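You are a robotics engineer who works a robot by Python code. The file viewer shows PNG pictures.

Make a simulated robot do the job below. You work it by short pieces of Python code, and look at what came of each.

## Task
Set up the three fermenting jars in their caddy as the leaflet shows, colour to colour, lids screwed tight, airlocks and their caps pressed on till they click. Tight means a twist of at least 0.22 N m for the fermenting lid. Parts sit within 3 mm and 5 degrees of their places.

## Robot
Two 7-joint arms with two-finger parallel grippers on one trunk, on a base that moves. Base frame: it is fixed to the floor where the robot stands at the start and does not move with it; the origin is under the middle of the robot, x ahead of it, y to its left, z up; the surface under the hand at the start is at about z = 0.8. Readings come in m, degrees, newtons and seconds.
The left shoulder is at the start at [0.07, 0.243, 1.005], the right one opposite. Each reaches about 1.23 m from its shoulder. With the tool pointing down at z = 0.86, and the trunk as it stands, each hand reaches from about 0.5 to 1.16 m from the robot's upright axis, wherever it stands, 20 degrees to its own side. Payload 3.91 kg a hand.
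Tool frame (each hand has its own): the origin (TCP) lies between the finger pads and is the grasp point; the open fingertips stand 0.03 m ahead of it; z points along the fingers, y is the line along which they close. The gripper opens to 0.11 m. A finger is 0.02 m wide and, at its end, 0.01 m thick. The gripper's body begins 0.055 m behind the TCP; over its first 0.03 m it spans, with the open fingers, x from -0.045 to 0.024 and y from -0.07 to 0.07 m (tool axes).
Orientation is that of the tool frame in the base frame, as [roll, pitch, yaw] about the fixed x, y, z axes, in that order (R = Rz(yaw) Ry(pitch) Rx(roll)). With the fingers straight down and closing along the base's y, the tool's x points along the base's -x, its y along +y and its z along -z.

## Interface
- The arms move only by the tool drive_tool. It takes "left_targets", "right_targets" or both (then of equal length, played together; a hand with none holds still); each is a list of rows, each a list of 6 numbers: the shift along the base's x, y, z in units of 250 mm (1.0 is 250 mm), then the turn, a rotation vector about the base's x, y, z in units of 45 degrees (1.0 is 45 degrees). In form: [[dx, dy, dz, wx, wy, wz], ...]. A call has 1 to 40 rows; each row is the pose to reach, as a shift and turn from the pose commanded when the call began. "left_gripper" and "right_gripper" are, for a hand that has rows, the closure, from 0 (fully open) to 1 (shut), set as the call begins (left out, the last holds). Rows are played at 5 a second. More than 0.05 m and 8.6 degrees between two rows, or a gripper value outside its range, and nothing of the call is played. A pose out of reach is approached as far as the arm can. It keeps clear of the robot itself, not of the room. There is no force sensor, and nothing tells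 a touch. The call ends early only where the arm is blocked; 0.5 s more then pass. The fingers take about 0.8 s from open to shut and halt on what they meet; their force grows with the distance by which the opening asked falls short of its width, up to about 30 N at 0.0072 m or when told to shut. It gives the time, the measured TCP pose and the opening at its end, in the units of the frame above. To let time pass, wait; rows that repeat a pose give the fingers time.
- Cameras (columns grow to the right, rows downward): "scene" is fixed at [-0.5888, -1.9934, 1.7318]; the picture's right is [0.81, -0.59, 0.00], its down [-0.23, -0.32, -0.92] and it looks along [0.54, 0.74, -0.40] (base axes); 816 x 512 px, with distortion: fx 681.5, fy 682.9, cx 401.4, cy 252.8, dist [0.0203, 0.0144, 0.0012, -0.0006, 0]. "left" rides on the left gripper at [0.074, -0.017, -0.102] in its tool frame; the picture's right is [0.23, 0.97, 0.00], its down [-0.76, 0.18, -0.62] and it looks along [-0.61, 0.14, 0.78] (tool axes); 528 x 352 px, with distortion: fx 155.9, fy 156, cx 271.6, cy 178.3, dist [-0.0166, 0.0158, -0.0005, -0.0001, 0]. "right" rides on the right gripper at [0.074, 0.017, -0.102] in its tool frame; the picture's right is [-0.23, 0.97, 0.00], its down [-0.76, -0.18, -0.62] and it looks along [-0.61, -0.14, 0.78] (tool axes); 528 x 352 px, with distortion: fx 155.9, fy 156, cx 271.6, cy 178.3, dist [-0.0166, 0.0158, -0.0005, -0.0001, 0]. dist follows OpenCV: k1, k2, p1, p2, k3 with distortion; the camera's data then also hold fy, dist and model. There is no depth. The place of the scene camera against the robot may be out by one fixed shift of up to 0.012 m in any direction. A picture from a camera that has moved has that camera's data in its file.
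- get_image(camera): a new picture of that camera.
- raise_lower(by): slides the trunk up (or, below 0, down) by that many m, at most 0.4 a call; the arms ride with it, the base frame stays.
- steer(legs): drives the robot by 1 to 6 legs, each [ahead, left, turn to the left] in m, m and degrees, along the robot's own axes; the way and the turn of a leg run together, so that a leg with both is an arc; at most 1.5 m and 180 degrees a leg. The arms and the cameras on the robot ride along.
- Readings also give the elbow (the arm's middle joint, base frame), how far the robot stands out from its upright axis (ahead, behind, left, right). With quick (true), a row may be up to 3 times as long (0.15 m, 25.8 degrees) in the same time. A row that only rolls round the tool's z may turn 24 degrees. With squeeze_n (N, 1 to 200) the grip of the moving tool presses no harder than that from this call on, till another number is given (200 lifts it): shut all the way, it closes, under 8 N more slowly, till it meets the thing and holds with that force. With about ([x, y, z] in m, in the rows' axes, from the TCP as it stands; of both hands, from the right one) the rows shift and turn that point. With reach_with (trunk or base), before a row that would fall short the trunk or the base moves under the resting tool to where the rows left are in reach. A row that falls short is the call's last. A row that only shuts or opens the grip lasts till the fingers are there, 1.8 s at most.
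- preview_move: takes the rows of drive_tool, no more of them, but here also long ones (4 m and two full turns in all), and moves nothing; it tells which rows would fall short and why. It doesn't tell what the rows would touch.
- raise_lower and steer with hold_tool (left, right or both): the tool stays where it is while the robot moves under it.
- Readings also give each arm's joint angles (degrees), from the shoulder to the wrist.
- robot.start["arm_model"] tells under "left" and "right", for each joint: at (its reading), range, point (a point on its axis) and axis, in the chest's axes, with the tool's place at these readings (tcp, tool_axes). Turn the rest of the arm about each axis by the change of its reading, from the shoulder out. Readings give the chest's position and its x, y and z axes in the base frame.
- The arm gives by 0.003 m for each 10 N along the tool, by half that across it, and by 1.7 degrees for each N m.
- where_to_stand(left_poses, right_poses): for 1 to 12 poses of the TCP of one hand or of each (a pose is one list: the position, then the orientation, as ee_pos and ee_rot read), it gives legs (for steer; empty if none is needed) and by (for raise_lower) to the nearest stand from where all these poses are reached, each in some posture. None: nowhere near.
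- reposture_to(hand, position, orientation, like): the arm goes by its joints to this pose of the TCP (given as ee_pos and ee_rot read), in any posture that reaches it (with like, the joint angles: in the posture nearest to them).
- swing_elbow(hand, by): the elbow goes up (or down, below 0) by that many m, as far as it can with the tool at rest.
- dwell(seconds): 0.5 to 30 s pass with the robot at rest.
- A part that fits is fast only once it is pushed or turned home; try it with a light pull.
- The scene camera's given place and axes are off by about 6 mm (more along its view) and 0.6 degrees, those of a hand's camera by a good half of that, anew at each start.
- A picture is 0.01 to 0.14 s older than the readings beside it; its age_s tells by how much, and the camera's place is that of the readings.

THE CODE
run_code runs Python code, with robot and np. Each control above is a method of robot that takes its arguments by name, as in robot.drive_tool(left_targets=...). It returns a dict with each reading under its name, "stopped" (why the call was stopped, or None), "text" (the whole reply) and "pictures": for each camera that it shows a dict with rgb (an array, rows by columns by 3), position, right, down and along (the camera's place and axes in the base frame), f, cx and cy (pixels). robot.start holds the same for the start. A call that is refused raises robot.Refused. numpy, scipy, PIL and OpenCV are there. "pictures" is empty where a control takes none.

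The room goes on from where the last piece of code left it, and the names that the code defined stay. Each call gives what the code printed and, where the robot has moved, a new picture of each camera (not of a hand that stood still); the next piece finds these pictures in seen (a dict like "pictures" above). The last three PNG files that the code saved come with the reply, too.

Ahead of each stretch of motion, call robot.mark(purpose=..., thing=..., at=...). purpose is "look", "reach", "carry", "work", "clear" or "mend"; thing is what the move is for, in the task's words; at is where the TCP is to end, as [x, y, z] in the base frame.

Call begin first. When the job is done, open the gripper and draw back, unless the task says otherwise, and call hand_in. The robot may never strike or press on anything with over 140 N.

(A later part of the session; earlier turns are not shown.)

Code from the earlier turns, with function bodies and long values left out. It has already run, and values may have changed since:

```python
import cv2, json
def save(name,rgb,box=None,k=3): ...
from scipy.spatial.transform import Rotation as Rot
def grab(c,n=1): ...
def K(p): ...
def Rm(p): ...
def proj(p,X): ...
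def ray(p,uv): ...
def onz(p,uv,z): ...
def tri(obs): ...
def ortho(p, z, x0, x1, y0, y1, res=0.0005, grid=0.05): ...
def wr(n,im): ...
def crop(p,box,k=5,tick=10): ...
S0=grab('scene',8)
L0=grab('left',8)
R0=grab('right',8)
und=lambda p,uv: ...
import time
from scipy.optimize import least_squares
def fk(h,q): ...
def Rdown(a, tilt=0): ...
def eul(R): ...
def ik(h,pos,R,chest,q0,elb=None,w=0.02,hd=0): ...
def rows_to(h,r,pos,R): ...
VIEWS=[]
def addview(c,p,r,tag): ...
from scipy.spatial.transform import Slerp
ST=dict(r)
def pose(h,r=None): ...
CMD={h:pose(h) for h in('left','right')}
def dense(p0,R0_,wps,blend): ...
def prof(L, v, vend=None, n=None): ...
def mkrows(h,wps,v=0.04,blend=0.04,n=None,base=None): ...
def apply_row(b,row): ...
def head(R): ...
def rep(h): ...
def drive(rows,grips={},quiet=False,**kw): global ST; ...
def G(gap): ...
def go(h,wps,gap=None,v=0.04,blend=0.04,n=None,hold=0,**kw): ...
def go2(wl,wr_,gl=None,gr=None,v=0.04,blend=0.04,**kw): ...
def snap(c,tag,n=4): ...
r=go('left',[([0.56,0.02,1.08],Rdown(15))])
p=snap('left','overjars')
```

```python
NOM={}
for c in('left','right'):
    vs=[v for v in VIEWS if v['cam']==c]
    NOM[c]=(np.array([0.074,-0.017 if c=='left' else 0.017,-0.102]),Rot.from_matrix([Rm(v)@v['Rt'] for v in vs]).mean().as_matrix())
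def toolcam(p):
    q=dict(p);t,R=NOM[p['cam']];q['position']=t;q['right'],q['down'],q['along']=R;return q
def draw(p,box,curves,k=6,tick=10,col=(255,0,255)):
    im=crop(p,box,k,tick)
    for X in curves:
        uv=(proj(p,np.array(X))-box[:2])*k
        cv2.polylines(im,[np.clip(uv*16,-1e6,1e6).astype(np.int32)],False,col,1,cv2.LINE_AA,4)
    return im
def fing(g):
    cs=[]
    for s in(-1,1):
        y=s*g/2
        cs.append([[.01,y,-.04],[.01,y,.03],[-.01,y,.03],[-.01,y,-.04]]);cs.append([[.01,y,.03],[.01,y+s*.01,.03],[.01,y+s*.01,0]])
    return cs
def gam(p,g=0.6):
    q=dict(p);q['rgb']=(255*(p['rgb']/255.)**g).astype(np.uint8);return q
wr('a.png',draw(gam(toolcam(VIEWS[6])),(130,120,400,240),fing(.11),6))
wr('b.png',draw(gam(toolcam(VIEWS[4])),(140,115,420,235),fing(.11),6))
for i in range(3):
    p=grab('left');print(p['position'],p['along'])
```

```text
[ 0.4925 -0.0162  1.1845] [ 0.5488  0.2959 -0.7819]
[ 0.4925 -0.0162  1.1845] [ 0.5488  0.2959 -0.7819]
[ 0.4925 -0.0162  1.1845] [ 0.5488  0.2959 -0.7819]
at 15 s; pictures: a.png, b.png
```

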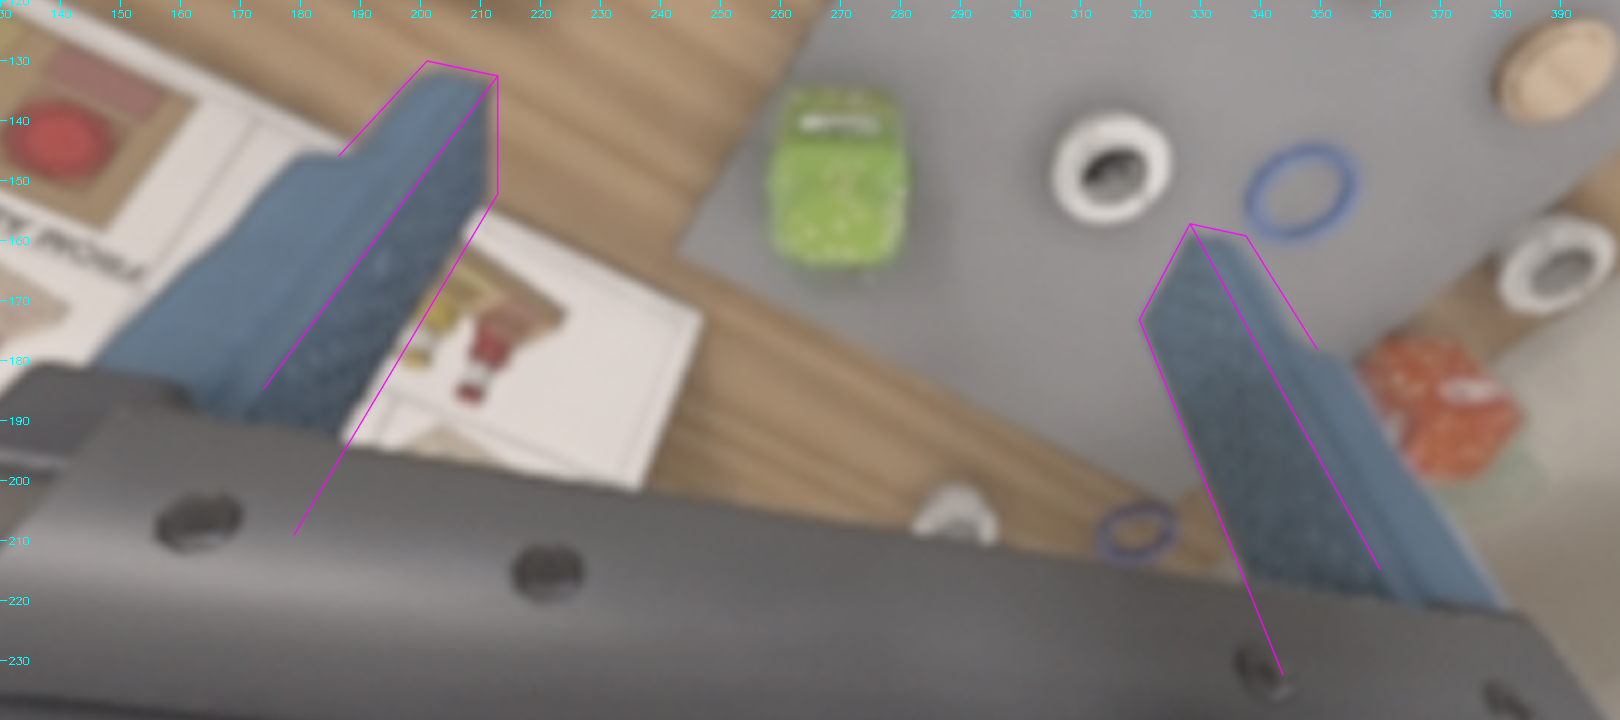

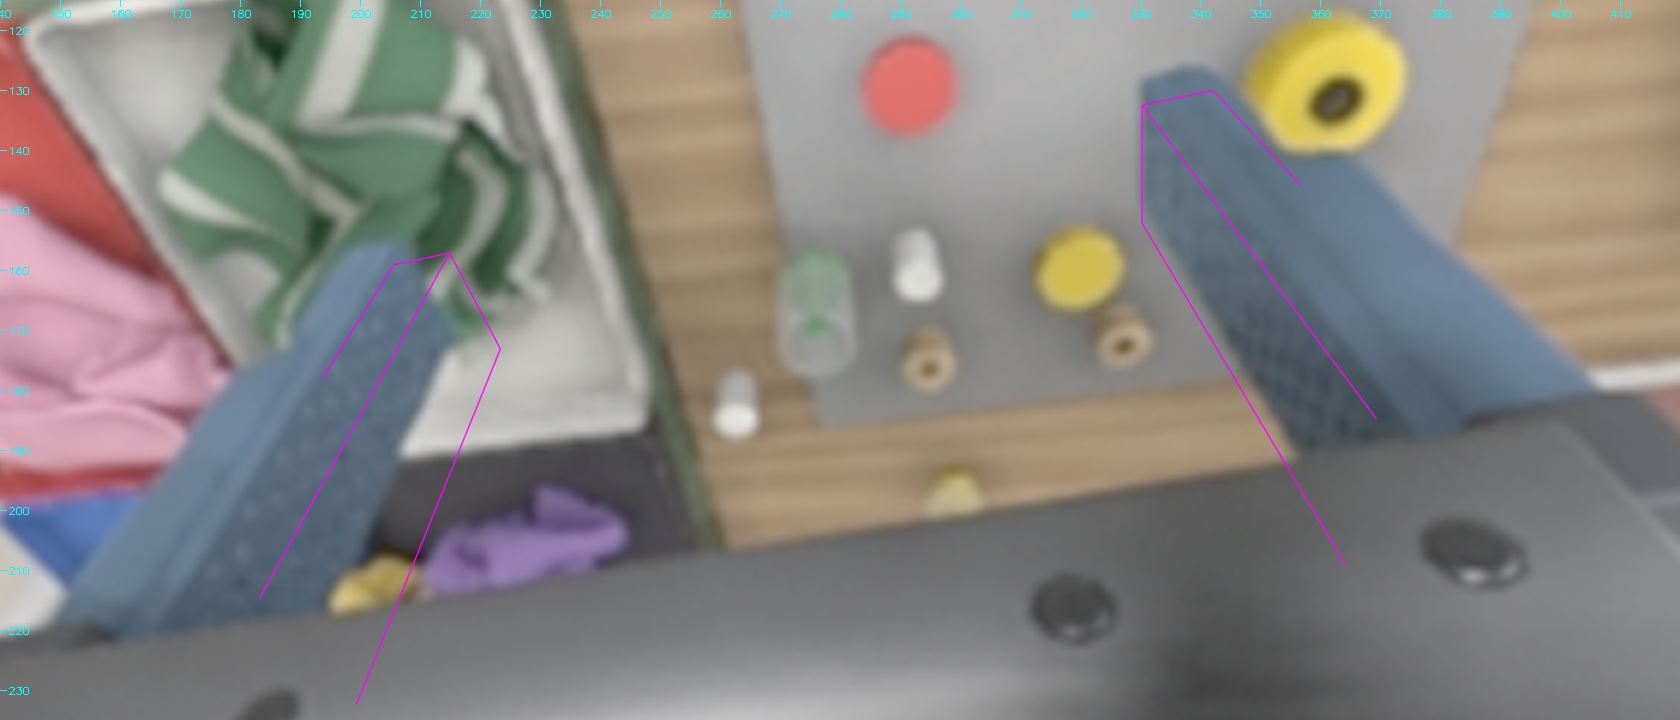

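```python
from scipy.ndimage import map_coordinates
from scipy.sparse import lil_matrix
CAL={'left':np.zeros(6),'right':np.zeros(6),'scene':np.zeros(6)}   # shift (camera axes, m), turn (rad)
VD={}  # per view perturbation of the tool pose (base axes, about the TCP)
def rv(v):
    return cv2.Rodrigues(np.asarray(v,float))[0]
def toolpose(p,vd=None):
    # tool pose: mean of the reading and of what the camera's place says
    if '_tp' not in p:
        t,R=NOM[p['cam']];Rt2=Rm(p).T@R;tc2=p['position']-Rt2@t
        p['_tp2']=(tc2,Rt2)
        p['_tp']=((tc2+p['tcp'])/2,Rot.from_matrix([Rt2,p['Rt']]).mean().as_matrix())
    t,R=p['_tp'];d=VD.get(p['id'],np.zeros(6)) if vd is None else vd
    return t+d[:3],rv(d[3:])@R
def camin(c,cal=None):
    cal=CAL[c] if cal is None else cal;t,R=NOM[c];return t+R.T@cal[:3],rv(cal[3:])@R
def cv(p,cal=None,vd=None,tool=False):
    # calibrated view
    q=dict(p);c=p['cam']
    if c=='scene':
        cal=CAL[c] if cal is None else cal;R=Rm(p);q['position']=p['position']+R.T@cal[:3];R=rv(cal[3:])@R
    else:
        t,R=camin(c,cal)
        if tool: q['position']=t
        else:
            tp,Rt=toolpose(p,vd);q['position']=tp+Rt@t;R=R@Rt.T
    q['right'],q['down'],q['along']=R;return q
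def gmask(p):
    if '_m' in p: return p['_m']
    m=np.zeros(p['rgb'].shape[:2],np.uint8)
    if p['cam']!='scene':
        poly=np.array([[0,352],[0,335],[105,240],[99,214],[132,178],[165,181],[170,189],[386,219],[418,264],[510,352]],float)
        if p['cam']=='right': poly=np.array([[0,352],[20,352],[94,272],[132,219],[380,185],[385,179],[416,177],[436,195],[430,210],[450,235],[528,310],[528,352]],float)
        cv2.fillPoly(m,[poly.astype(np.int32)],1)
        p['_mb']=m.copy();q=cv(p,tool=True);g=p['gap']/2
        for s in(-1,1):
            for z0,z1,th in((0,.031,.011),(-.06,.002,.018),(-.06,-.025,.023)):
                B=np.array([[x,s*(g+y),z] for x in(-.011,.011) for y in(-.0005,th) for z in(z0,z1)])
                cv2.fillConvexPoly(m,cv2.convexHull(np.round(proj(q,B)).astype(np.int32)),1)
        m=cv2.dilate(m,np.ones((5,5),np.uint8))
    p['_m']=m;return m
def findedge(p,uv,nrm,w,thr=2.0,chan=None,sign=None,tw=1.0):
    if '_f' not in p: p['_f']=cv2.GaussianBlur(p['rgb'].astype(np.float32),(0,0),0.5)
    img=p['_f'] if chan is None else chan(p['_f'])[...,None].astype(np.float32)
    ts=np.arange(-w-.75,w+.76,.25);tg=np.c_[-nrm[:,1],nrm[:,0]];pr=0
    for o in(-tw,0,tw):
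        xy=(uv[:,None]+o*tg[:,None]+ts[None,:,None]*nrm[:,None]).astype(np.float32)
        pr=pr+cv2.remap(img,xy[...,0],xy[...,1],cv2.INTER_CUBIC,borderMode=cv2.BORDER_REPLICATE).reshape(len(uv),len(ts),-1)/3
    d=pr[:,4:]-pr[:,:-4];t2=ts[2:-2]
    g=np.linalg.norm(d,axis=2) if sign is None else np.maximum(0,d.sum(2)*sign)
    pk=np.zeros_like(g);pk[:,1:-1]=(g[:,1:-1]>=g[:,:-2])&(g[:,1:-1]>=g[:,2:])
    sc=g*pk*np.exp(-.5*(t2/(w*.8))**2);i=np.clip(sc.argmax(1),1,len(t2)-2);k=np.arange(len(uv))
    a,b,c=g[k,i-1],g[k,i],g[k,i+1];off=np.clip(.5*(a-c)/np.minimum(a-2*b+c,-1e-6),-1,1)*.25
    return uv+(t2[i]+off)[:,None]*nrm,(b>thr)&(sc.max(1)>0),b
def seg(a,b,n,m=0.08):
    a=np.array(a,float);b=np.array(b,float);t=np.linspace(m,1-m,n)[:,None];return a+(b-a)*t,np.tile((b-a)/np.linalg.norm(b-a),(n,1))
def cat(L): return np.vstack([l[0] for l in L]),np.vstack([l[1] for l in L])
def rect(c,yaw,a,b,z,n=(14,14),m=0.08,sides=(0,1,2,3)):
    R=rv([0,0,np.radians(yaw)]);C=[np.r_[c[0],c[1],z]+R@[sx*a/2,sy*b/2,0] for sx,sy in((-1,-1),(1,-1),(1,1),(-1,1))]
    return cat([seg(C[i],C[(i+1)%4],n[i%2],m) for i in sides])   # sides: 0 right(-y),1 far,2 left,3 near
def circ(c,r,a0=0,a1=360,n=36,ax=None):
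    a=np.radians(np.linspace(a0,a1,n,endpoint=(a1-a0)<360));X=np.c_[np.cos(a),np.sin(a),0*a];T=np.c_[-np.sin(a),np.cos(a),0*a]
    if ax is not None: X=X@ax.T;T=T@ax.T
    return np.array(c)+r*X,T
def fit(P,free,items,cams=(),vfree=(),prior={},ws=(4,2.5,1.5,1.5),sig=0.35,svd=(.0006,.0015),verbose=True,commit=True):
    # items: (view, fn(P,campos)->(X,T), opts)
    P=dict(P);nf=len(free);vfree=list(vfree)
    x0=np.r_[[P[k] for k in free],np.ravel([CAL[c] for c in cams]),np.ravel([VD.get(i,np.zeros(6)) for i in vfree])]
    def un(x):
        Q=dict(P);Q.update(zip(free,x[:nf]));cal={c:x[nf+6*i:nf+6*i+6] for i,c in enumerate(cams)};o=nf+6*len(cams)
        return Q,cal,{v:x[o+6*i:o+6*i+6] for i,v in enumerate(vfree)}
    class Tr(dict):
        def __getitem__(s,k): s.used.add(k);return dict.__getitem__(s,k)
    def pj(it,Q,cal,vd,cache,tan=False):
        p,fn,o=it;key=(p['id'],o.get('tool',False))
        if key not in cache: cache[key]=cv(p,cal.get(p['cam']),vd.get(p['id']),key[1])
        q=cache[key];X,T=fn(Q,q['position']);uv=proj(q,X)
        if not tan: return uv
        t=proj(q,X+T*1e-4)-uv;t/=np.linalg.norm(t,axis=1)[:,None]+1e-12
        return uv,np.c_[t[:,1],-t[:,0]],((X-q['position'])@q['along'])>.02
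    x=x0.copy();pr_m=np.zeros(len(x));pr_w=np.zeros(len(x))
    for i,k in enumerate(free):
        if k in prior: pr_m[i],pr_w[i]=prior[k][0],1/prior[k][1]
        else: pr_m[i],pr_w[i]=x0[i],(1/20 if k.endswith('yaw') else 1/.05)
    for i,c in enumerate(cams): pr_w[nf+6*i:nf+6*i+6]=1/np.r_[[.008 if c=='scene' else .003]*3,[.01 if c=='scene' else .006]*3]
    o=nf+6*len(cams);pr_w[o:]=np.tile(1/np.r_[[svd[0]]*3,[svd[1]]*3],len(vfree))
    for w in ws:
        Q,cal,vd=un(x);obs=[];cache={}
        for it in items:
            T=Tr(Q);T.used=set();uv,nr,ok=pj(it,T,cal,vd,cache,True);p=it[0];o_=it[2];H,W=p['rgb'].shape[:2]
            ok&=(uv[:,0]>3)&(uv[:,0]<W-4)&(uv[:,1]>3)&(uv[:,1]<H-4)
            if not ok.any(): continue
            m=gmask(p);m=p['_mb'] if o_.get('nomask') else m
            if 'mask' in o_: m=m|o_['mask']
            ii=np.round(uv[ok]).astype(int);ok[ok]=m[ii[:,1],ii[:,0]]==0
            if not ok.any(): continue
            e,gd,b=findedge(p,uv[ok],nr[ok],w*o_.get('wf',1),o_.get('thr',4),o_.get('chan'),o_.get('sign'))
            idx=np.where(ok)[0][gd]
            if len(idx)==0: continue
            dep=[i for i,k in enumerate(free) if k in T.used]
            if p['cam'] in cams: j=nf+6*list(cams).index(p['cam']);dep+=list(range(j,j+6))
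            if p['id'] in vfree and not o_.get('tool'): j=nf+6*len(cams)+6*vfree.index(p['id']);dep+=list(range(j,j+6))
            obs.append((it,idx,e[gd],nr[idx],dep,o_.get('w',1)))
        def res(ob,U,cache): return ((pj(ob[0],*U,cache)[ob[1]]-ob[2])*ob[3]).sum(1)
        for _ in range(3):
            U=un(x);cache={};rs=[res(ob,U,cache) for ob in obs];Js=[np.zeros((len(r_),len(x))) for r_ in rs]
            for j in range(len(x)):
                dx=x.copy();dx[j]+=1e-6;U=un(dx);cache={}
                for k,ob in enumerate(obs):
                    if j in ob[4]: Js[k][:,j]=(res(ob,U,cache)-rs[k])/1e-6
            r_=np.concatenate(rs);J=np.vstack(Js);c=max(sig,w*.25)
            wt=np.concatenate([np.full(len(a),ob[5]) for a,ob in zip(rs,obs)])/(1+(r_/c)**2)/sig**2/3
            A=J.T@(J*wt[:,None])+np.diag(pr_w**2);x=x-np.linalg.solve(A,J.T@(wt*r_)+pr_w**2*(x-pr_m))
    Q,cal,vd=un(x);sd=np.sqrt(np.diag(np.linalg.inv(A)))
    if commit: CAL.update({c:v.copy() for c,v in cal.items()});VD.update({c:v.copy() for c,v in vd.items()})
    fit.obs=obs;fit.rs=rs;fit.vd=vd;fit.cal=cal;fit.sd=dict(zip(free,sd))
    if verbose:
        print('n',len(r_),'med|r| %.2f'%np.median(abs(r_)),'inl %.2f'%np.mean(abs(r_)<.6),' '.join(('%s=%.2f(%.2f)'%(k,Q[k],sd[i]) if k.endswith('yaw') else '%s=%.1f(%.1f)'%(k,Q[k]*1e3,sd[i]*1e3)) for i,k in enumerate(free)))
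        for i,c in enumerate(cams): print(' cal',c,np.round(cal[c][:3]*1e3,1),np.round(np.degrees(cal[c][3:]),2),'sd',np.round(sd[nf+6*i:nf+6*i+3]*1e3,1),np.round(np.degrees(sd[nf+6*i+3:nf+6*i+6]),2))
    return Q
def showfit(P,items,p,box,k=4,pts=True,g=None):
    im=crop(gam(p,g) if g else p,box,k,20)
    for it in items:
        if it[0]['id']!=p['id']: continue
        q=cv(p,tool=it[2].get('tool',False));X,_=it[1](P,q['position'])
        for u in (proj(q,X)-box[:2])*k:
            if abs(u).max()<5000: cv2.circle(im,(int(u[0]*16),int(u[1]*16)),22,(255,0,255),-1,cv2.LINE_AA,4)
    if pts:
        for ob in fit.obs:
            if ob[0][0]['id']==p['id']:
                for u in (ob[2]-box[:2])*k: cv2.circle(im,(int(u[0]*16),int(u[1]*16)),14,(0,255,255),-1,cv2.LINE_AA,4)
    return im
wr('a.png',np.hstack([ortho(VIEWS[6],0.835,0.37,0.72,-0.3,-0.03,0.0005,0.025),ortho(VIEWS[4],0.835,0.37,0.72,-0.3,-0.03,0.0005,0.025),ortho(VIEWS[0],0.835,0.37,0.72,-0.3,-0.03,0.0005,0.025)]))
```

```text
at 15 s; pictures: a.png
```

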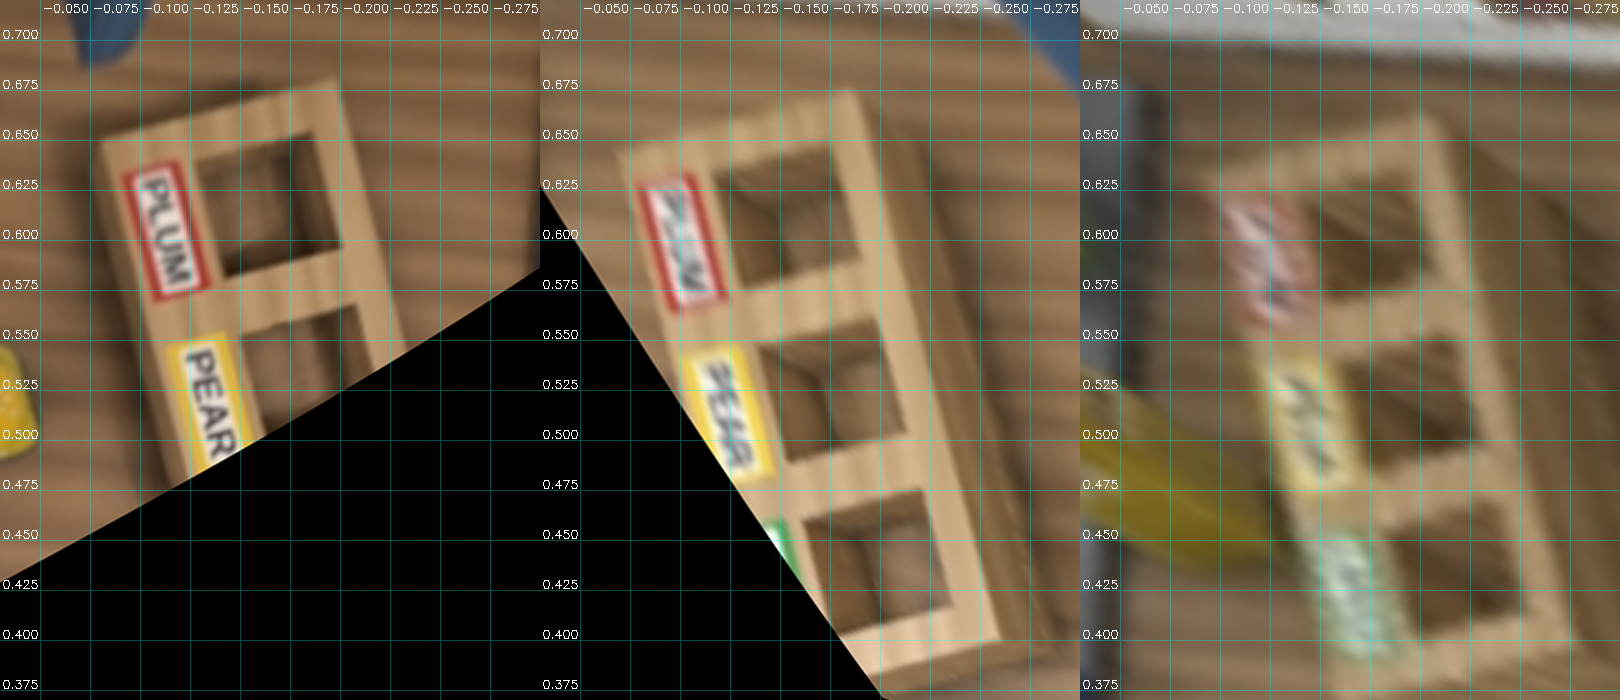

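```python
OB={'mLfr':{0:(370,227.3),1:(318.6,91.2),6:(243,161.7),2:(510,157.3)},'mLnl':{0:(254.3,218),6:(425.3,124)},'mLfl':{0:(331.5,203),1:(417.5,128.5)},
'mRnl':{0:(334.3,283.3),2:(426.7,32.5)},'mRnr':{0:(387.2,326.3),2:(257.3,69)},'mRfr':{0:(483,296.5),2:(278,185.5)},'mRfl':{0:(423,259.5),1:(165.5,31.5),6:(83,79.7)},
'tNR':{0:(395,342),2:(221.5,64)},'tFL':{0:(370,191.5),1:(380.5,186.5)},
'cFR':{0:(389.5,240.2),2:(439.3,160.8),1:(230,28),6:(151.7,103.3)},'cNR':{0:(334.5,265.6),2:(463.5,43)},'cFL':{0:(364,232.3),1:(293,25.3),6:(212.3,117.3),2:(502,141)},
'lBL':{0:(373.3,223.5),2:(515,164.5),1:(322.8,105.8),6:(247.3,172.8)},'lBR':{0:(436.3,261),1:(152.5,43.8),6:(63.5,83.7)}}
FG=[(1,[.0095,-.055,.0295],(211.7,133.7)),(1,[-.0095,-.055,.0295],(211.5,151.5)),(1,[.0095,.055,.0295],(328.3,159.3)),(1,[-.0095,.055,.0295],(320.3,173.5)),
(2,[.0095,.055,.0295],(330.2,128)),(2,[-.0095,.055,.0295],(330.3,149)),(2,[.0095,-.055,.0295],(208.5,155)),(2,[-.0095,-.055,.0295],(215,171.5))]
names=list(OB);cs=['left','right','scene']
X0=np.array([tri([(VIEWS[i],uv) for i,uv in OB[n].items()])[0] for n in names])
def f(x):
    cal={c:x[6*i:6*i+6] for i,c in enumerate(cs)};X=x[18:].reshape(-1,3);e=[]
    for j,n in enumerate(names):
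        for i,uv in OB[n].items(): e.append((proj(cv(VIEWS[i],cal[VIEWS[i]['cam']]),X[j])-uv)/.5)
    for i,Xf,uv in FG: e.append((proj(cv(VIEWS[i],cal[VIEWS[i]['cam']],tool=True),Xf)-uv)/.8)
    e.append(x[:18]/np.r_[[.003]*3,[.006]*3,[.003]*3,[.006]*3,[.008]*3,[.01]*3]);return np.concatenate(e)
s=least_squares(f,np.r_[np.zeros(18),X0.ravel()],loss='soft_l1',x_scale=1e-3)
for i,c in enumerate(cs): CAL[c]=s.x[6*i:6*i+6].copy();print(c,CAL[c][:3]*1e3,np.degrees(CAL[c][3:]))
PT=dict(zip(names,s.x[18:].reshape(-1,3)))
for n in names: print(n,PT[n])
print(np.round(s.fun*.5,1))
for v in VIEWS: v.pop('_m',None)
```

```text
left [ 0.6609 -0.0927  1.2893] [-0.203   0.0222  0.3005]
right [ 3.5925 -0.0602  8.8354] [ 0.5915  0.0604 -0.1759]
scene [-0.2786 -3.7029 -1.0773] [-0.1248 -0.1614 -0.1626]
mLfr [0.7452 0.0269 0.8006]
mLnl [0.4312 0.3731 0.8047]
mLfl [0.7686 0.3527 0.8035]
mRnl [ 0.3805 -0.309   0.802 ]
mRnr [ 0.3563 -0.6367  0.8042]
mRfr [ 0.691  -0.6617  0.8057]
mRfl [ 0.7174 -0.3351  0.8035]
tNR [ 0.3307 -0.7092  0.798 ]
tFL [0.9995 0.4079 0.7938]
cFR [ 0.6797 -0.1957  0.8378]
cNR [ 0.4083 -0.2721  0.8415]
cFL [ 0.6484 -0.0784  0.8368]
lBL [0.7755 0.0526 0.8025]
lBR [ 0.746  -0.369   0.8026]
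[ 0.3  0.2 -0.4  0.   0.2 -0.   0.2 -0.   0.1  0.1  0.1  0.  -0.1 -0.1 -0.1  0.  -0.8 -0.2 -0.1  0.1  0.  -0.   0.  -0.   0.1 -0.1  0.  -0.1  0.1  0.1  0.5
 -0.1 -0.2  0.   0.1 -0.   0.  -0.   0.   0.   0.  -0.   0.6 -0.1 -0.3  0.5  0.4 -0.7  0.1  0.1 -0.  -0.  -0.   0.   0.   0.1 -0.2 -0.3  0.3  0.4 -0.   0.2
 -0.2 -0.1  0.  -0.3 -0.2  0.2 -0.1  0.1 -0.3  0.  -0.4  0.1  0.1  0.   0.  -0.2  0.2  0.4 -0.1 -0.4 -0.2  0.3  0.1  0.1  0.  -0.3 -0.6  0.1  1.1 -0.1  0.1
 -0.   0.2 -0.3  0.   0.4  0.6 -0.   1.5  0.9  0.1 -0.3 -0.  -0.2 -0.1 -0.1 -0.1 -0.1]
at 15 s; pictures: none, as the robot has not moved
```

```python
P=dict(zt=.8,zm=.803,t_yaw=-4.3,ma=.336,mb=.328,mLx=.588,mLy=.2,mRx=.536,mRy=-.486,tx=.665,ty=-.151,ta=.585,tb=1.16,
 cx=.5272,cy=-.1745,c_yaw=15.2,cz=.838,ca=.281,cb=.121,pw=.061,pp=.09,po=-.0155,la=.066,lb=.029,lo=.0375,fx=.01,fz=.03,fy=0.)
def cpt(P,a,b): 
    y=np.radians(P['c_yaw']);return np.array([P['cx']+a*np.cos(y)-b*np.sin(y),P['cy']+a*np.sin(y)+b*np.cos(y)])
PK={'red':1,'yellow':0,'green':-1}
def pocket(P,col): return cpt(P,PK[col]*P['pp'],P['po'])
f_mats=lambda P,c:cat([rect((P['mLx'],P['mLy']),P['t_yaw'],P['ma'],P['mb'],P['zm'],(30,30),.03),rect((P['mRx'],P['mRy']),P['t_yaw'],P['ma'],P['mb'],P['zm'],(30,30),.03)])
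f_table=lambda P,c:rect((P['tx'],P['ty']),P['t_yaw'],P['ta'],P['tb'],P['zt'],(25,60),.02,(3,))
f_cad=lambda P,c:rect((P['cx'],P['cy']),P['c_yaw'],P['ca'],P['cb'],P['cz'],(30,14),.04)
f_pock=lambda P,c:cat([rect(pocket(P,k),P['c_yaw'],P['pw'],P['pw'],P['cz'],(8,8),.12) for k in PK])
f_lab=lambda P,c:cat([rect(cpt(P,k*P['pp'],P['lo']),P['c_yaw'],P['la'],P['lb'],P['cz'],(9,4),.12) for k in(-1,0,1)])
def f_fing(g):
    def f(P,c):
        L=[]
        for s in(-1,1):
            y=s*(g/2+P['fy']);L+=[seg([-P['fx'],y,-.005],[-P['fx'],y,P['fz']],10),seg([-P['fx'],y,P['fz']],[P['fx'],y,P['fz']],8,.2),seg([P['fx'],y,P['fz']],[P['fx'],y+s*.01,P['fz']],4,.3)]
        return cat(L)
    return f
def static(vs,caddy=True):
    it=[]
    for v in vs:
        it+=[(v,f_mats,{}),(v,f_table,{})]
        if caddy: it+=[(v,f_cad,{}),(v,f_pock,{}),(v,f_lab,{})]
        if v['cam']!='scene' and v['gap']>.1: it.append((v,f_fing(v['gap']),{'tool':True,'nomask':True}))
    return it
t0=time.time()
its=static(VIEWS)
P['tx']=.6665
FREE=['zt','zm','t_yaw','ma','mb','mLx','mLy','mRx','mRy','tx','cx','cy','c_yaw','cz','ca','cb','pw','pp','po','la','lb','lo','fx','fz']
P=fit(P,FREE,its,cams=cs,vfree=[v['id'] for v in VIEWS if v['cam']!='scene'],prior={'fx':(.01,.0004),'fz':(.03,.0004)},ws=(3,2,1.5))
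print(time.time()-t0)
for v in VIEWS:
    if v['cam']!='scene': print(v['id'],np.round(VD[v['id']][:3]*1e3,1),np.round((v['_tp2'][0]-v['tcp'])*500,1))
wr('a.png',showfit(P,its,VIEWS[6],(0,0,528,230),3));wr('b.png',showfit(P,its,VIEWS[4],(180,0,528,230),4));wr('c.png',showfit(P,its,VIEWS[0],(240,180,500,350),6))
```

```text
n 2461 med|r| 0.12 inl 0.89 zt=793.0(0.9) zm=802.4(0.8) t_yaw=-4.13(0.06) ma=339.3(0.5) mb=330.0(0.6) mLx=587.7(0.8) mLy=205.1(0.8) mRx=537.7(0.6) mRy=-485.4(0.4) tx=664.5(0.6) cx=529.4(0.6) cy=-172.2(0.4) c_yaw=15.03(0.10) cz=835.0(0.8) ca=281.0(0.5) cb=120.4(0.3) pw=60.1(0.2) pp=88.2(0.2) po=-11.9(0.1) la=66.1(0.4) lb=25.1(0.2) lo=37.8(0.2) fx=9.5(0.1) fz=29.8(0.4)
 cal left [-0.3 -0.8  2.1] [-0.01 -0.29  0.12] sd [0.3 0.4 0.4] [0.13 0.09 0.06]
 cal right [4.3 0.3 9.6] [ 0.48  0.07 -0.05] sd [0.2 0.4 0.4] [0.1  0.08 0.06]
 cal scene [ 1.5  5.3 -3.8] [-0.31 -0.09  0.14] sd [2.8 2.2 3.9] [0.05 0.07 0.05]
9.161184310913086
1 [-0.1 -0.3  0. ] [ 0.4 -0.3 -0.1]
2 [-0.1  0.1  0.3] [-0.2 -0.9  0.1]
3 [ 0.1 -0.2  0. ] [0.4 0.8 0.3]
4 [ 0.1  0.  -0.4] [0.3 0.4 0.9]
6 [-0.   0.4  0. ] [0.  0.2 0.2]
at 15 s; pictures: a.png, b.png, c.png
```

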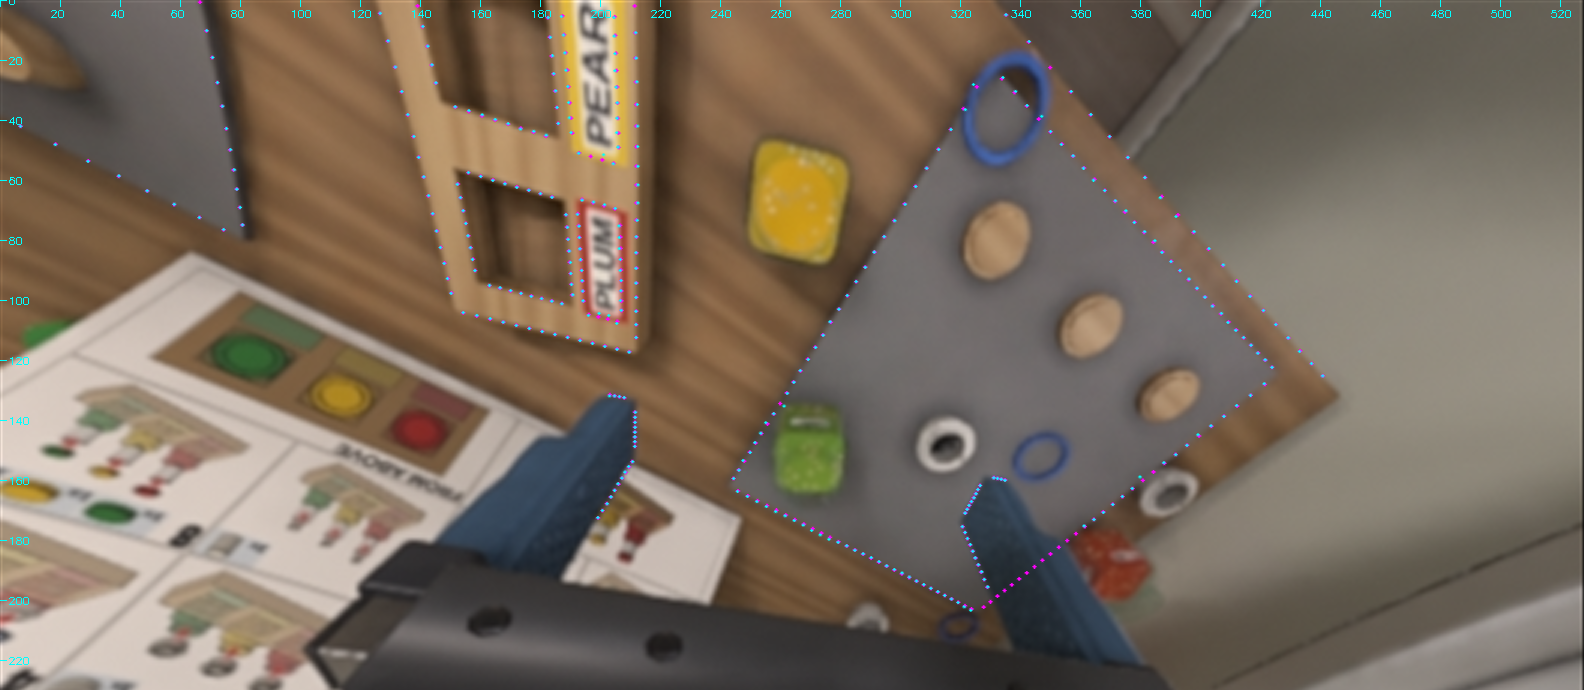

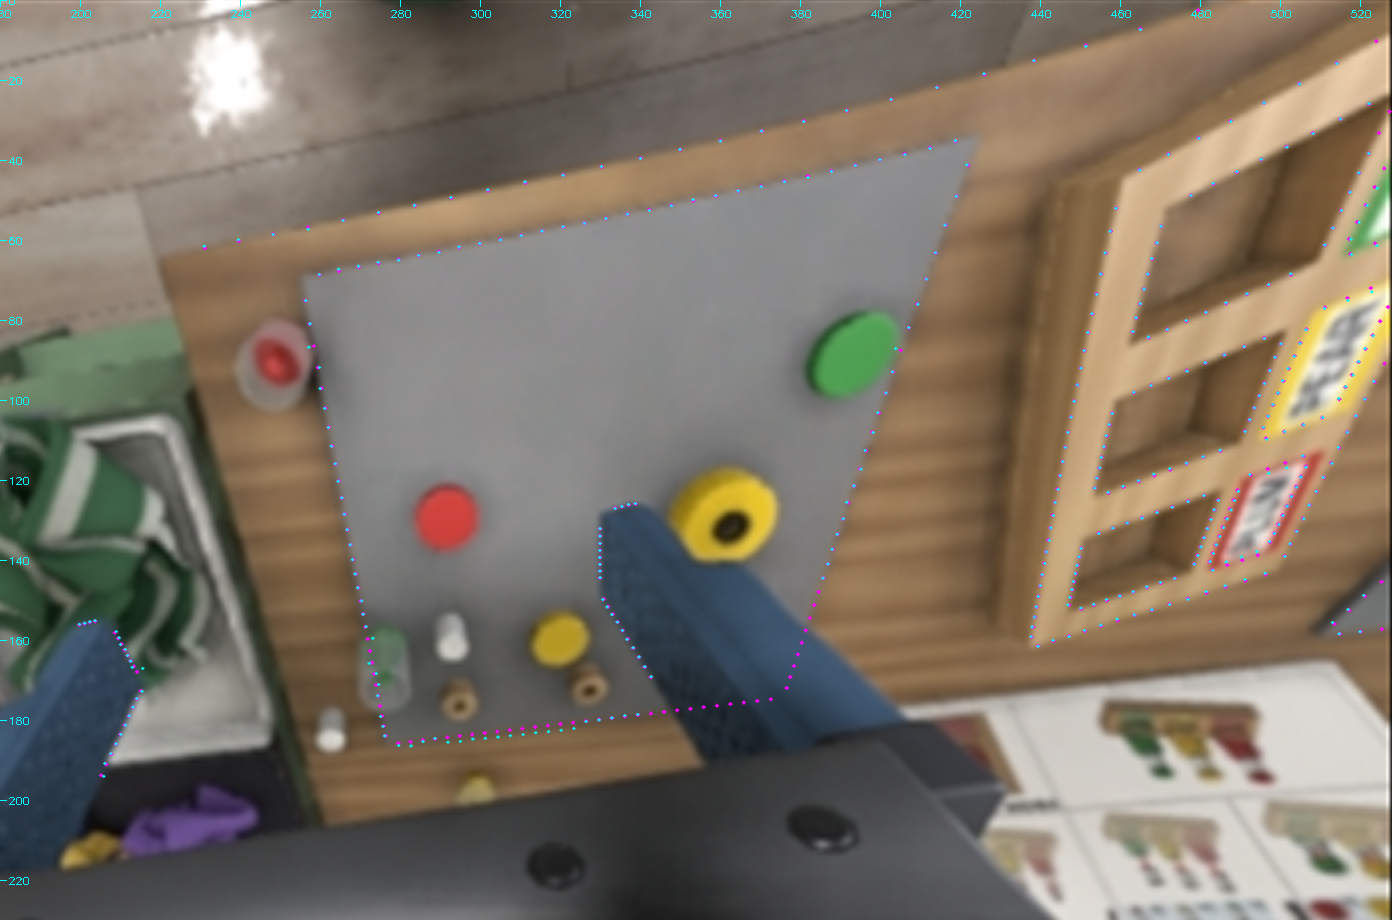

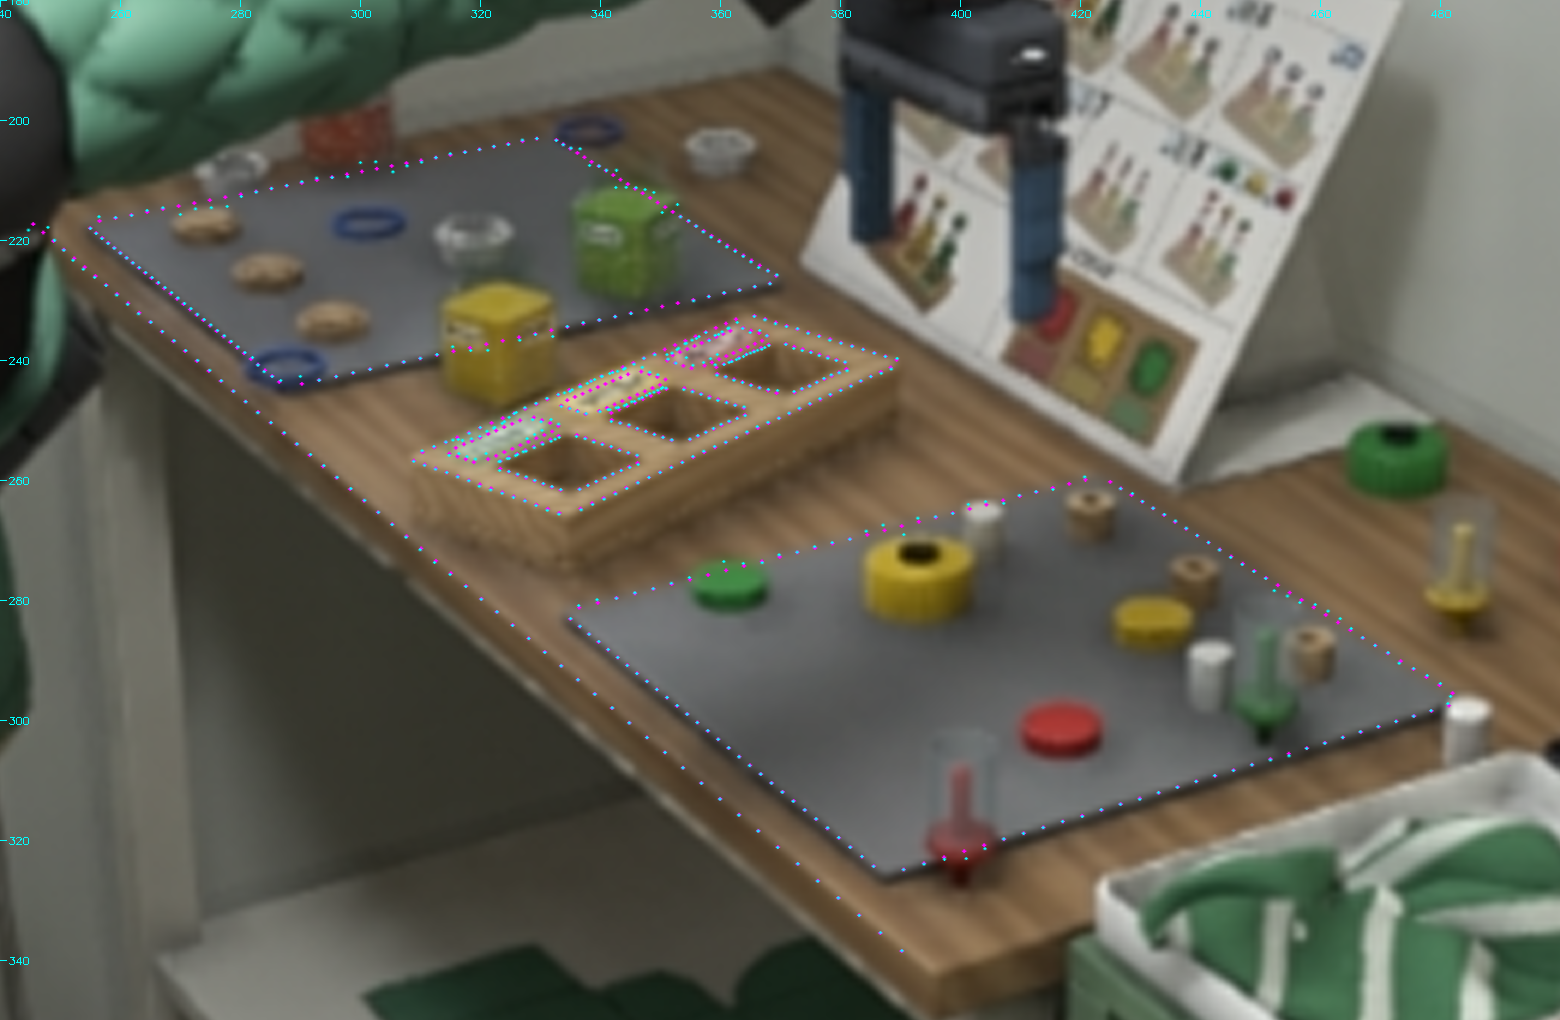

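```python
P['ma2']=P['ma'];P['mb2']=P['mb']
f_mats=lambda P,c:cat([rect((P['mLx'],P['mLy']),P['t_yaw'],P['ma'],P['mb'],P['zm'],(30,30),.03),rect((P['mRx'],P['mRy']),P['t_yaw'],P['ma2'],P['mb2'],P['zm'],(30,30),.03)])
def static(vs,caddy=True,pock=True):
    it=[]
    for v in vs:
        it+=[(v,f_mats,{})]
        if caddy: it+=[(v,f_cad,{})]+([(v,f_pock,{})] if pock else [])
        if v['cam']!='scene' and v['gap']>.1: it.append((v,f_fing(v['gap']),{'tool':True,'nomask':True}))
    return it
FREE=['zm','t_yaw','ma','mb','ma2','mb2','mLx','mLy','mRx','mRy','cx','cy','c_yaw','cz','ca','cb','pw','pp','po','fx','fz']
PRI={'fx':(.01,.0004),'fz':(.03,.0004)}
P=fit(P,FREE,static(VIEWS),cams=cs,vfree=[v['id'] for v in VIEWS if v['cam']!='scene'],prior=PRI,ws=(2,1.5))
def rsq(c,yaw,w,r,z,n=5):
    R=rv([0,0,np.radians(yaw)]);X=[]
    for k,(sx,sy) in enumerate(((1,1),(-1,1),(-1,-1),(1,-1))):
        for a in np.radians(np.linspace(90*k,90*k+90,n)): X.append([sx*(w/2-r)+r*np.cos(a),sy*(w/2-r)+r*np.sin(a),0])
    X=np.array(X+X[:1])@R.T+[c[0],c[1],z];return X
def C(c,r,z,n=48): return circ([c[0],c[1],z],r,0,359.9,n)[0]
def around(p,X,hw=30,hh=None):
    u=proj(p,X);hh=hh or hw;return (int(u[0])-hw,int(u[1])-hh,int(u[0])+hw,int(u[1])+hh)
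def multi(ids,X,curves,size=0.06,W=480,g=0.8,tool=False):
    ims=[]
    for i in ids:
        q=cv(VIEWS[i],tool=tool);d=(np.array(X)-q['position'])@q['along'];hw=int(max(12,size*q['f']/d*(np.linalg.norm(X-q['position'])/d)**.5));b=around(q,X,hw)
        im=draw(gam(q,g),b,curves,W/(2*hw),10 if hw<50 else 20);im=cv2.resize(im,(W,W));cv2.putText(im,str(i),(W-40,W-8),0,.6,(255,255,255),2);ims.append(im)
    return np.hstack(ims)
print(tri([(cv(VIEWS[0]),(344.3,213.5)),(cv(VIEWS[1]),(364,51)),(cv(VIEWS[6]),(269.5,154))]))
print(tri([(cv(VIEWS[0]),(323.3,230)),(cv(VIEWS[6]),(266,67))]))
print(tri([(cv(VIEWS[1]),(514,77)),(cv(VIEWS[6]),(373,188))]))
wr('a.png',np.vstack([multi([0,3,6],[.66,.07,.85],[]),multi([0,5,6],[.51,-.015,.85],[]),multi([0,3,6],[.63,.39,.85],[])]))
```

```text
n 1970 med|r| 0.11 inl 0.93 zm=803.0(0.9) t_yaw=-4.15(0.08) ma=338.8(0.7) mb=328.7(1.0) ma2=339.2(0.6) mb2=330.0(0.6) mLx=587.8(0.9) mLy=204.2(1.1) mRx=537.5(0.7) mRy=-485.3(0.5) cx=529.3(0.6) cy=-172.0(0.5) c_yaw=14.99(0.11) cz=835.5(0.9) ca=280.9(0.5) cb=120.4(0.3) pw=60.1(0.2) pp=88.2(0.2) po=-11.9(0.2) fx=9.5(0.1) fz=29.8(0.4)
 cal left [-0.1 -0.7  2.1] [-0.03 -0.24  0.13] sd [0.3 0.4 0.4] [0.13 0.1  0.06]
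 cal right [4.2 0.4 9.6] [ 0.45  0.04 -0.07] sd [0.2 0.4 0.4] [0.11 0.08 0.06]
 cal scene [ 0.1  3.9 -3.8] [-0.28 -0.12  0.1 ] sd [3.2 2.3 4. ] [0.06 0.08 0.06]
(array([0.6549, 0.0678, 0.8633]), [array([ 0.1, -0. ]), array([-0.1, -0.1]), array([0.1, 0.1])])
(array([ 0.5135, -0.0163,  0.8556]), [array([-0.4,  0. ]), array([-0.7,  0.6])])
(array([0.6278, 0.4233, 0.8279]), [array([-4.9, -0.7]), array([1.7, 1.7])])
at 15 s; pictures: a.png
```

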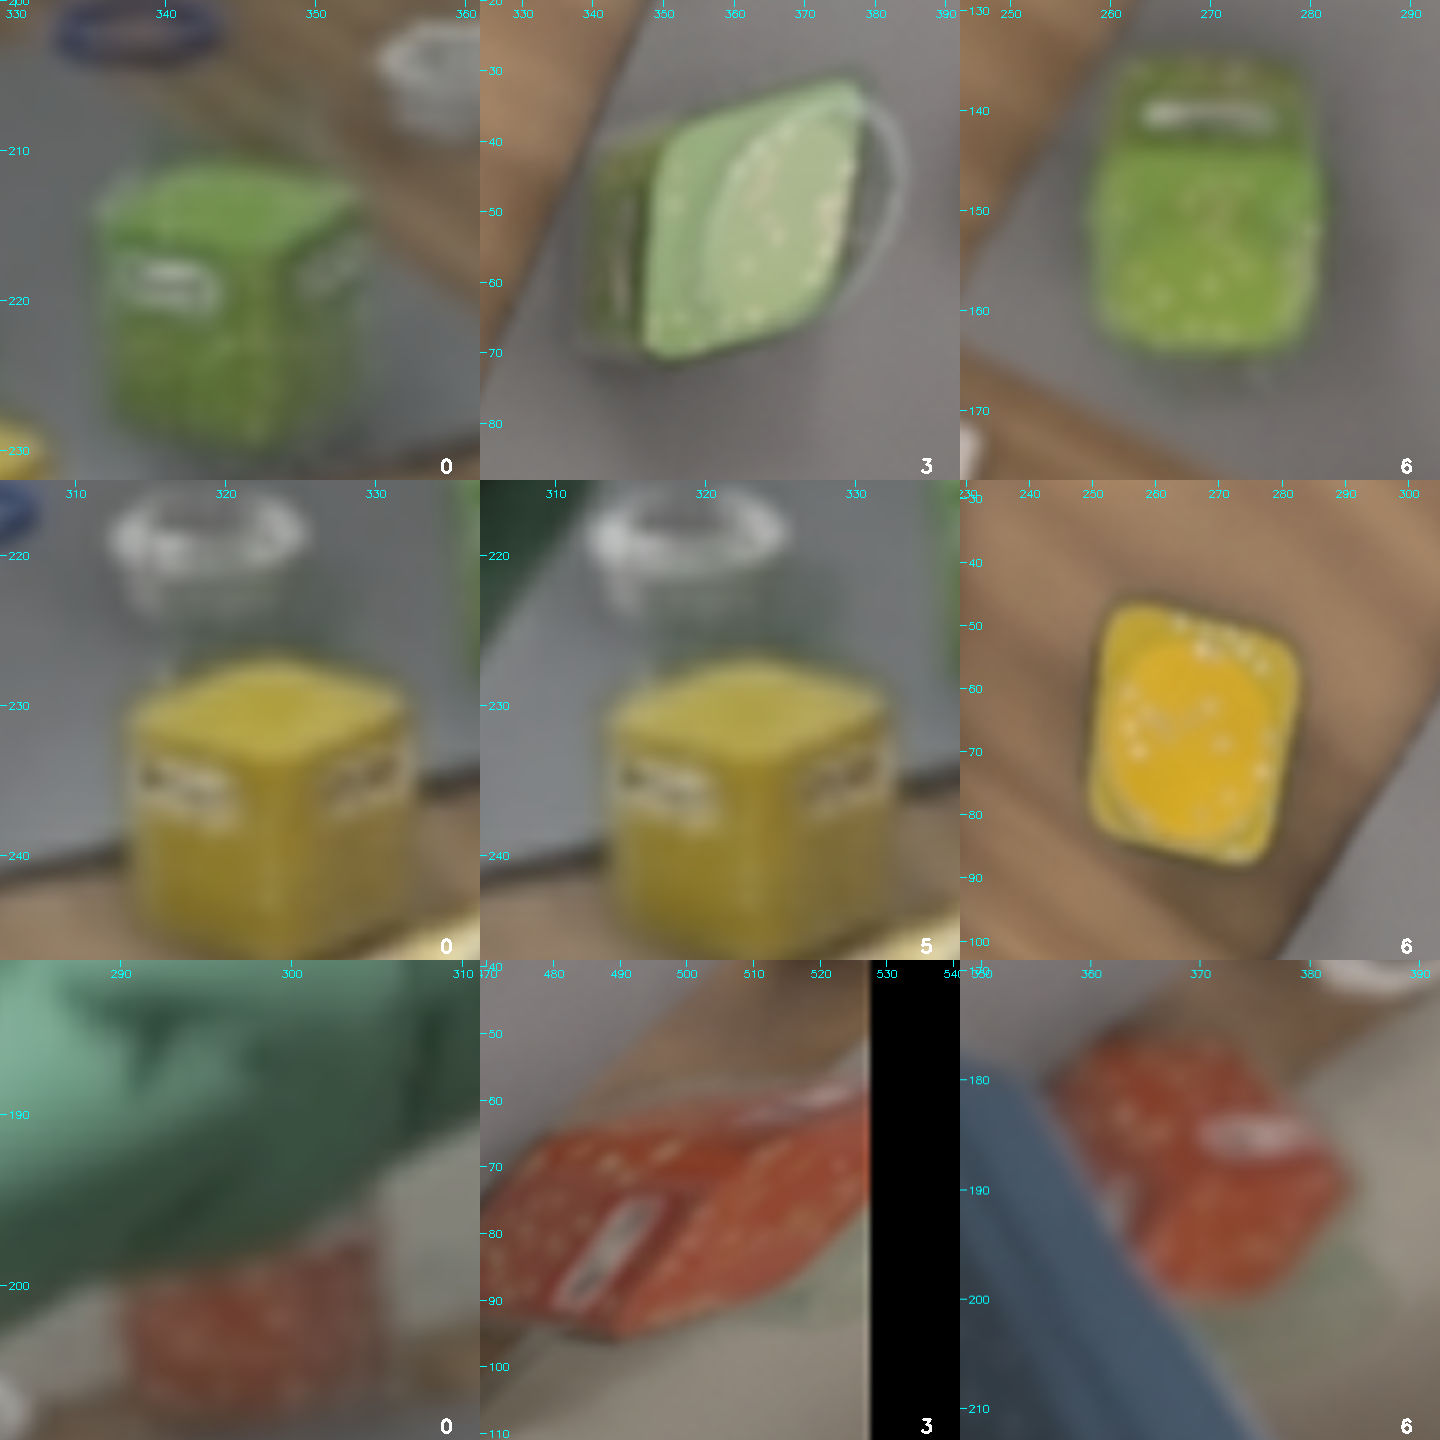

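```python
def f_top(n): return lambda P,c:rect((P[n+'x'],P[n+'y']),P[n+'_yaw'],P['jw'],P['jw'],P[n+'z'],(8,8),.2)
P.update(jgx=.655,jgy=.068,jg_yaw=24,jgz=.863,jw=.051,jyx=.5135,jyy=-.016,jy_yaw=17,jyz=.859,jrx=.632,jry=.39,jr_yaw=15,jrz=.859)
its=[(VIEWS[i],f_top(n),{}) for i in(0,1,3,5,6) for n in('jg','jy','jr') if not(n=='jr' and i in(0,5))]
P=fit(P,[n+k for n in('jg','jy','jr') for k in('x','y','_yaw','z')]+['jw'],its,ws=(3,2,1.5,1.2),prior={'jrz':(.859,.002)})
def jc(n,h=.027): 
    c=(P[n+'x'],P[n+'y']);return [rsq(c,P[n+'_yaw'],P['jw'],.006,P[n+'z']),C(c,.022,P[n+'z']+h)]
wr('a.png',np.vstack([multi([0,3,6],[.66,.07,.85],jc('jg')),multi([0,5,6],[.51,-.015,.85],jc('jy')),multi([0,3,6],[.63,.39,.85],jc('jr'))]))
```

```text
n 309 med|r| 0.10 inl 0.93 jgx=656.6(0.2) jgy=68.4(0.3) jg_yaw=26.32(0.76) jgz=862.1(0.4) jyx=514.8(0.2) jyy=-15.3(0.3) jy_yaw=17.17(0.91) jyz=854.1(0.3) jrx=632.7(0.4) jry=391.7(2.0) jr_yaw=20.93(1.48) jrz=858.3(1.6) jw=51.8(0.2)
at 15 s; pictures: a.png
```

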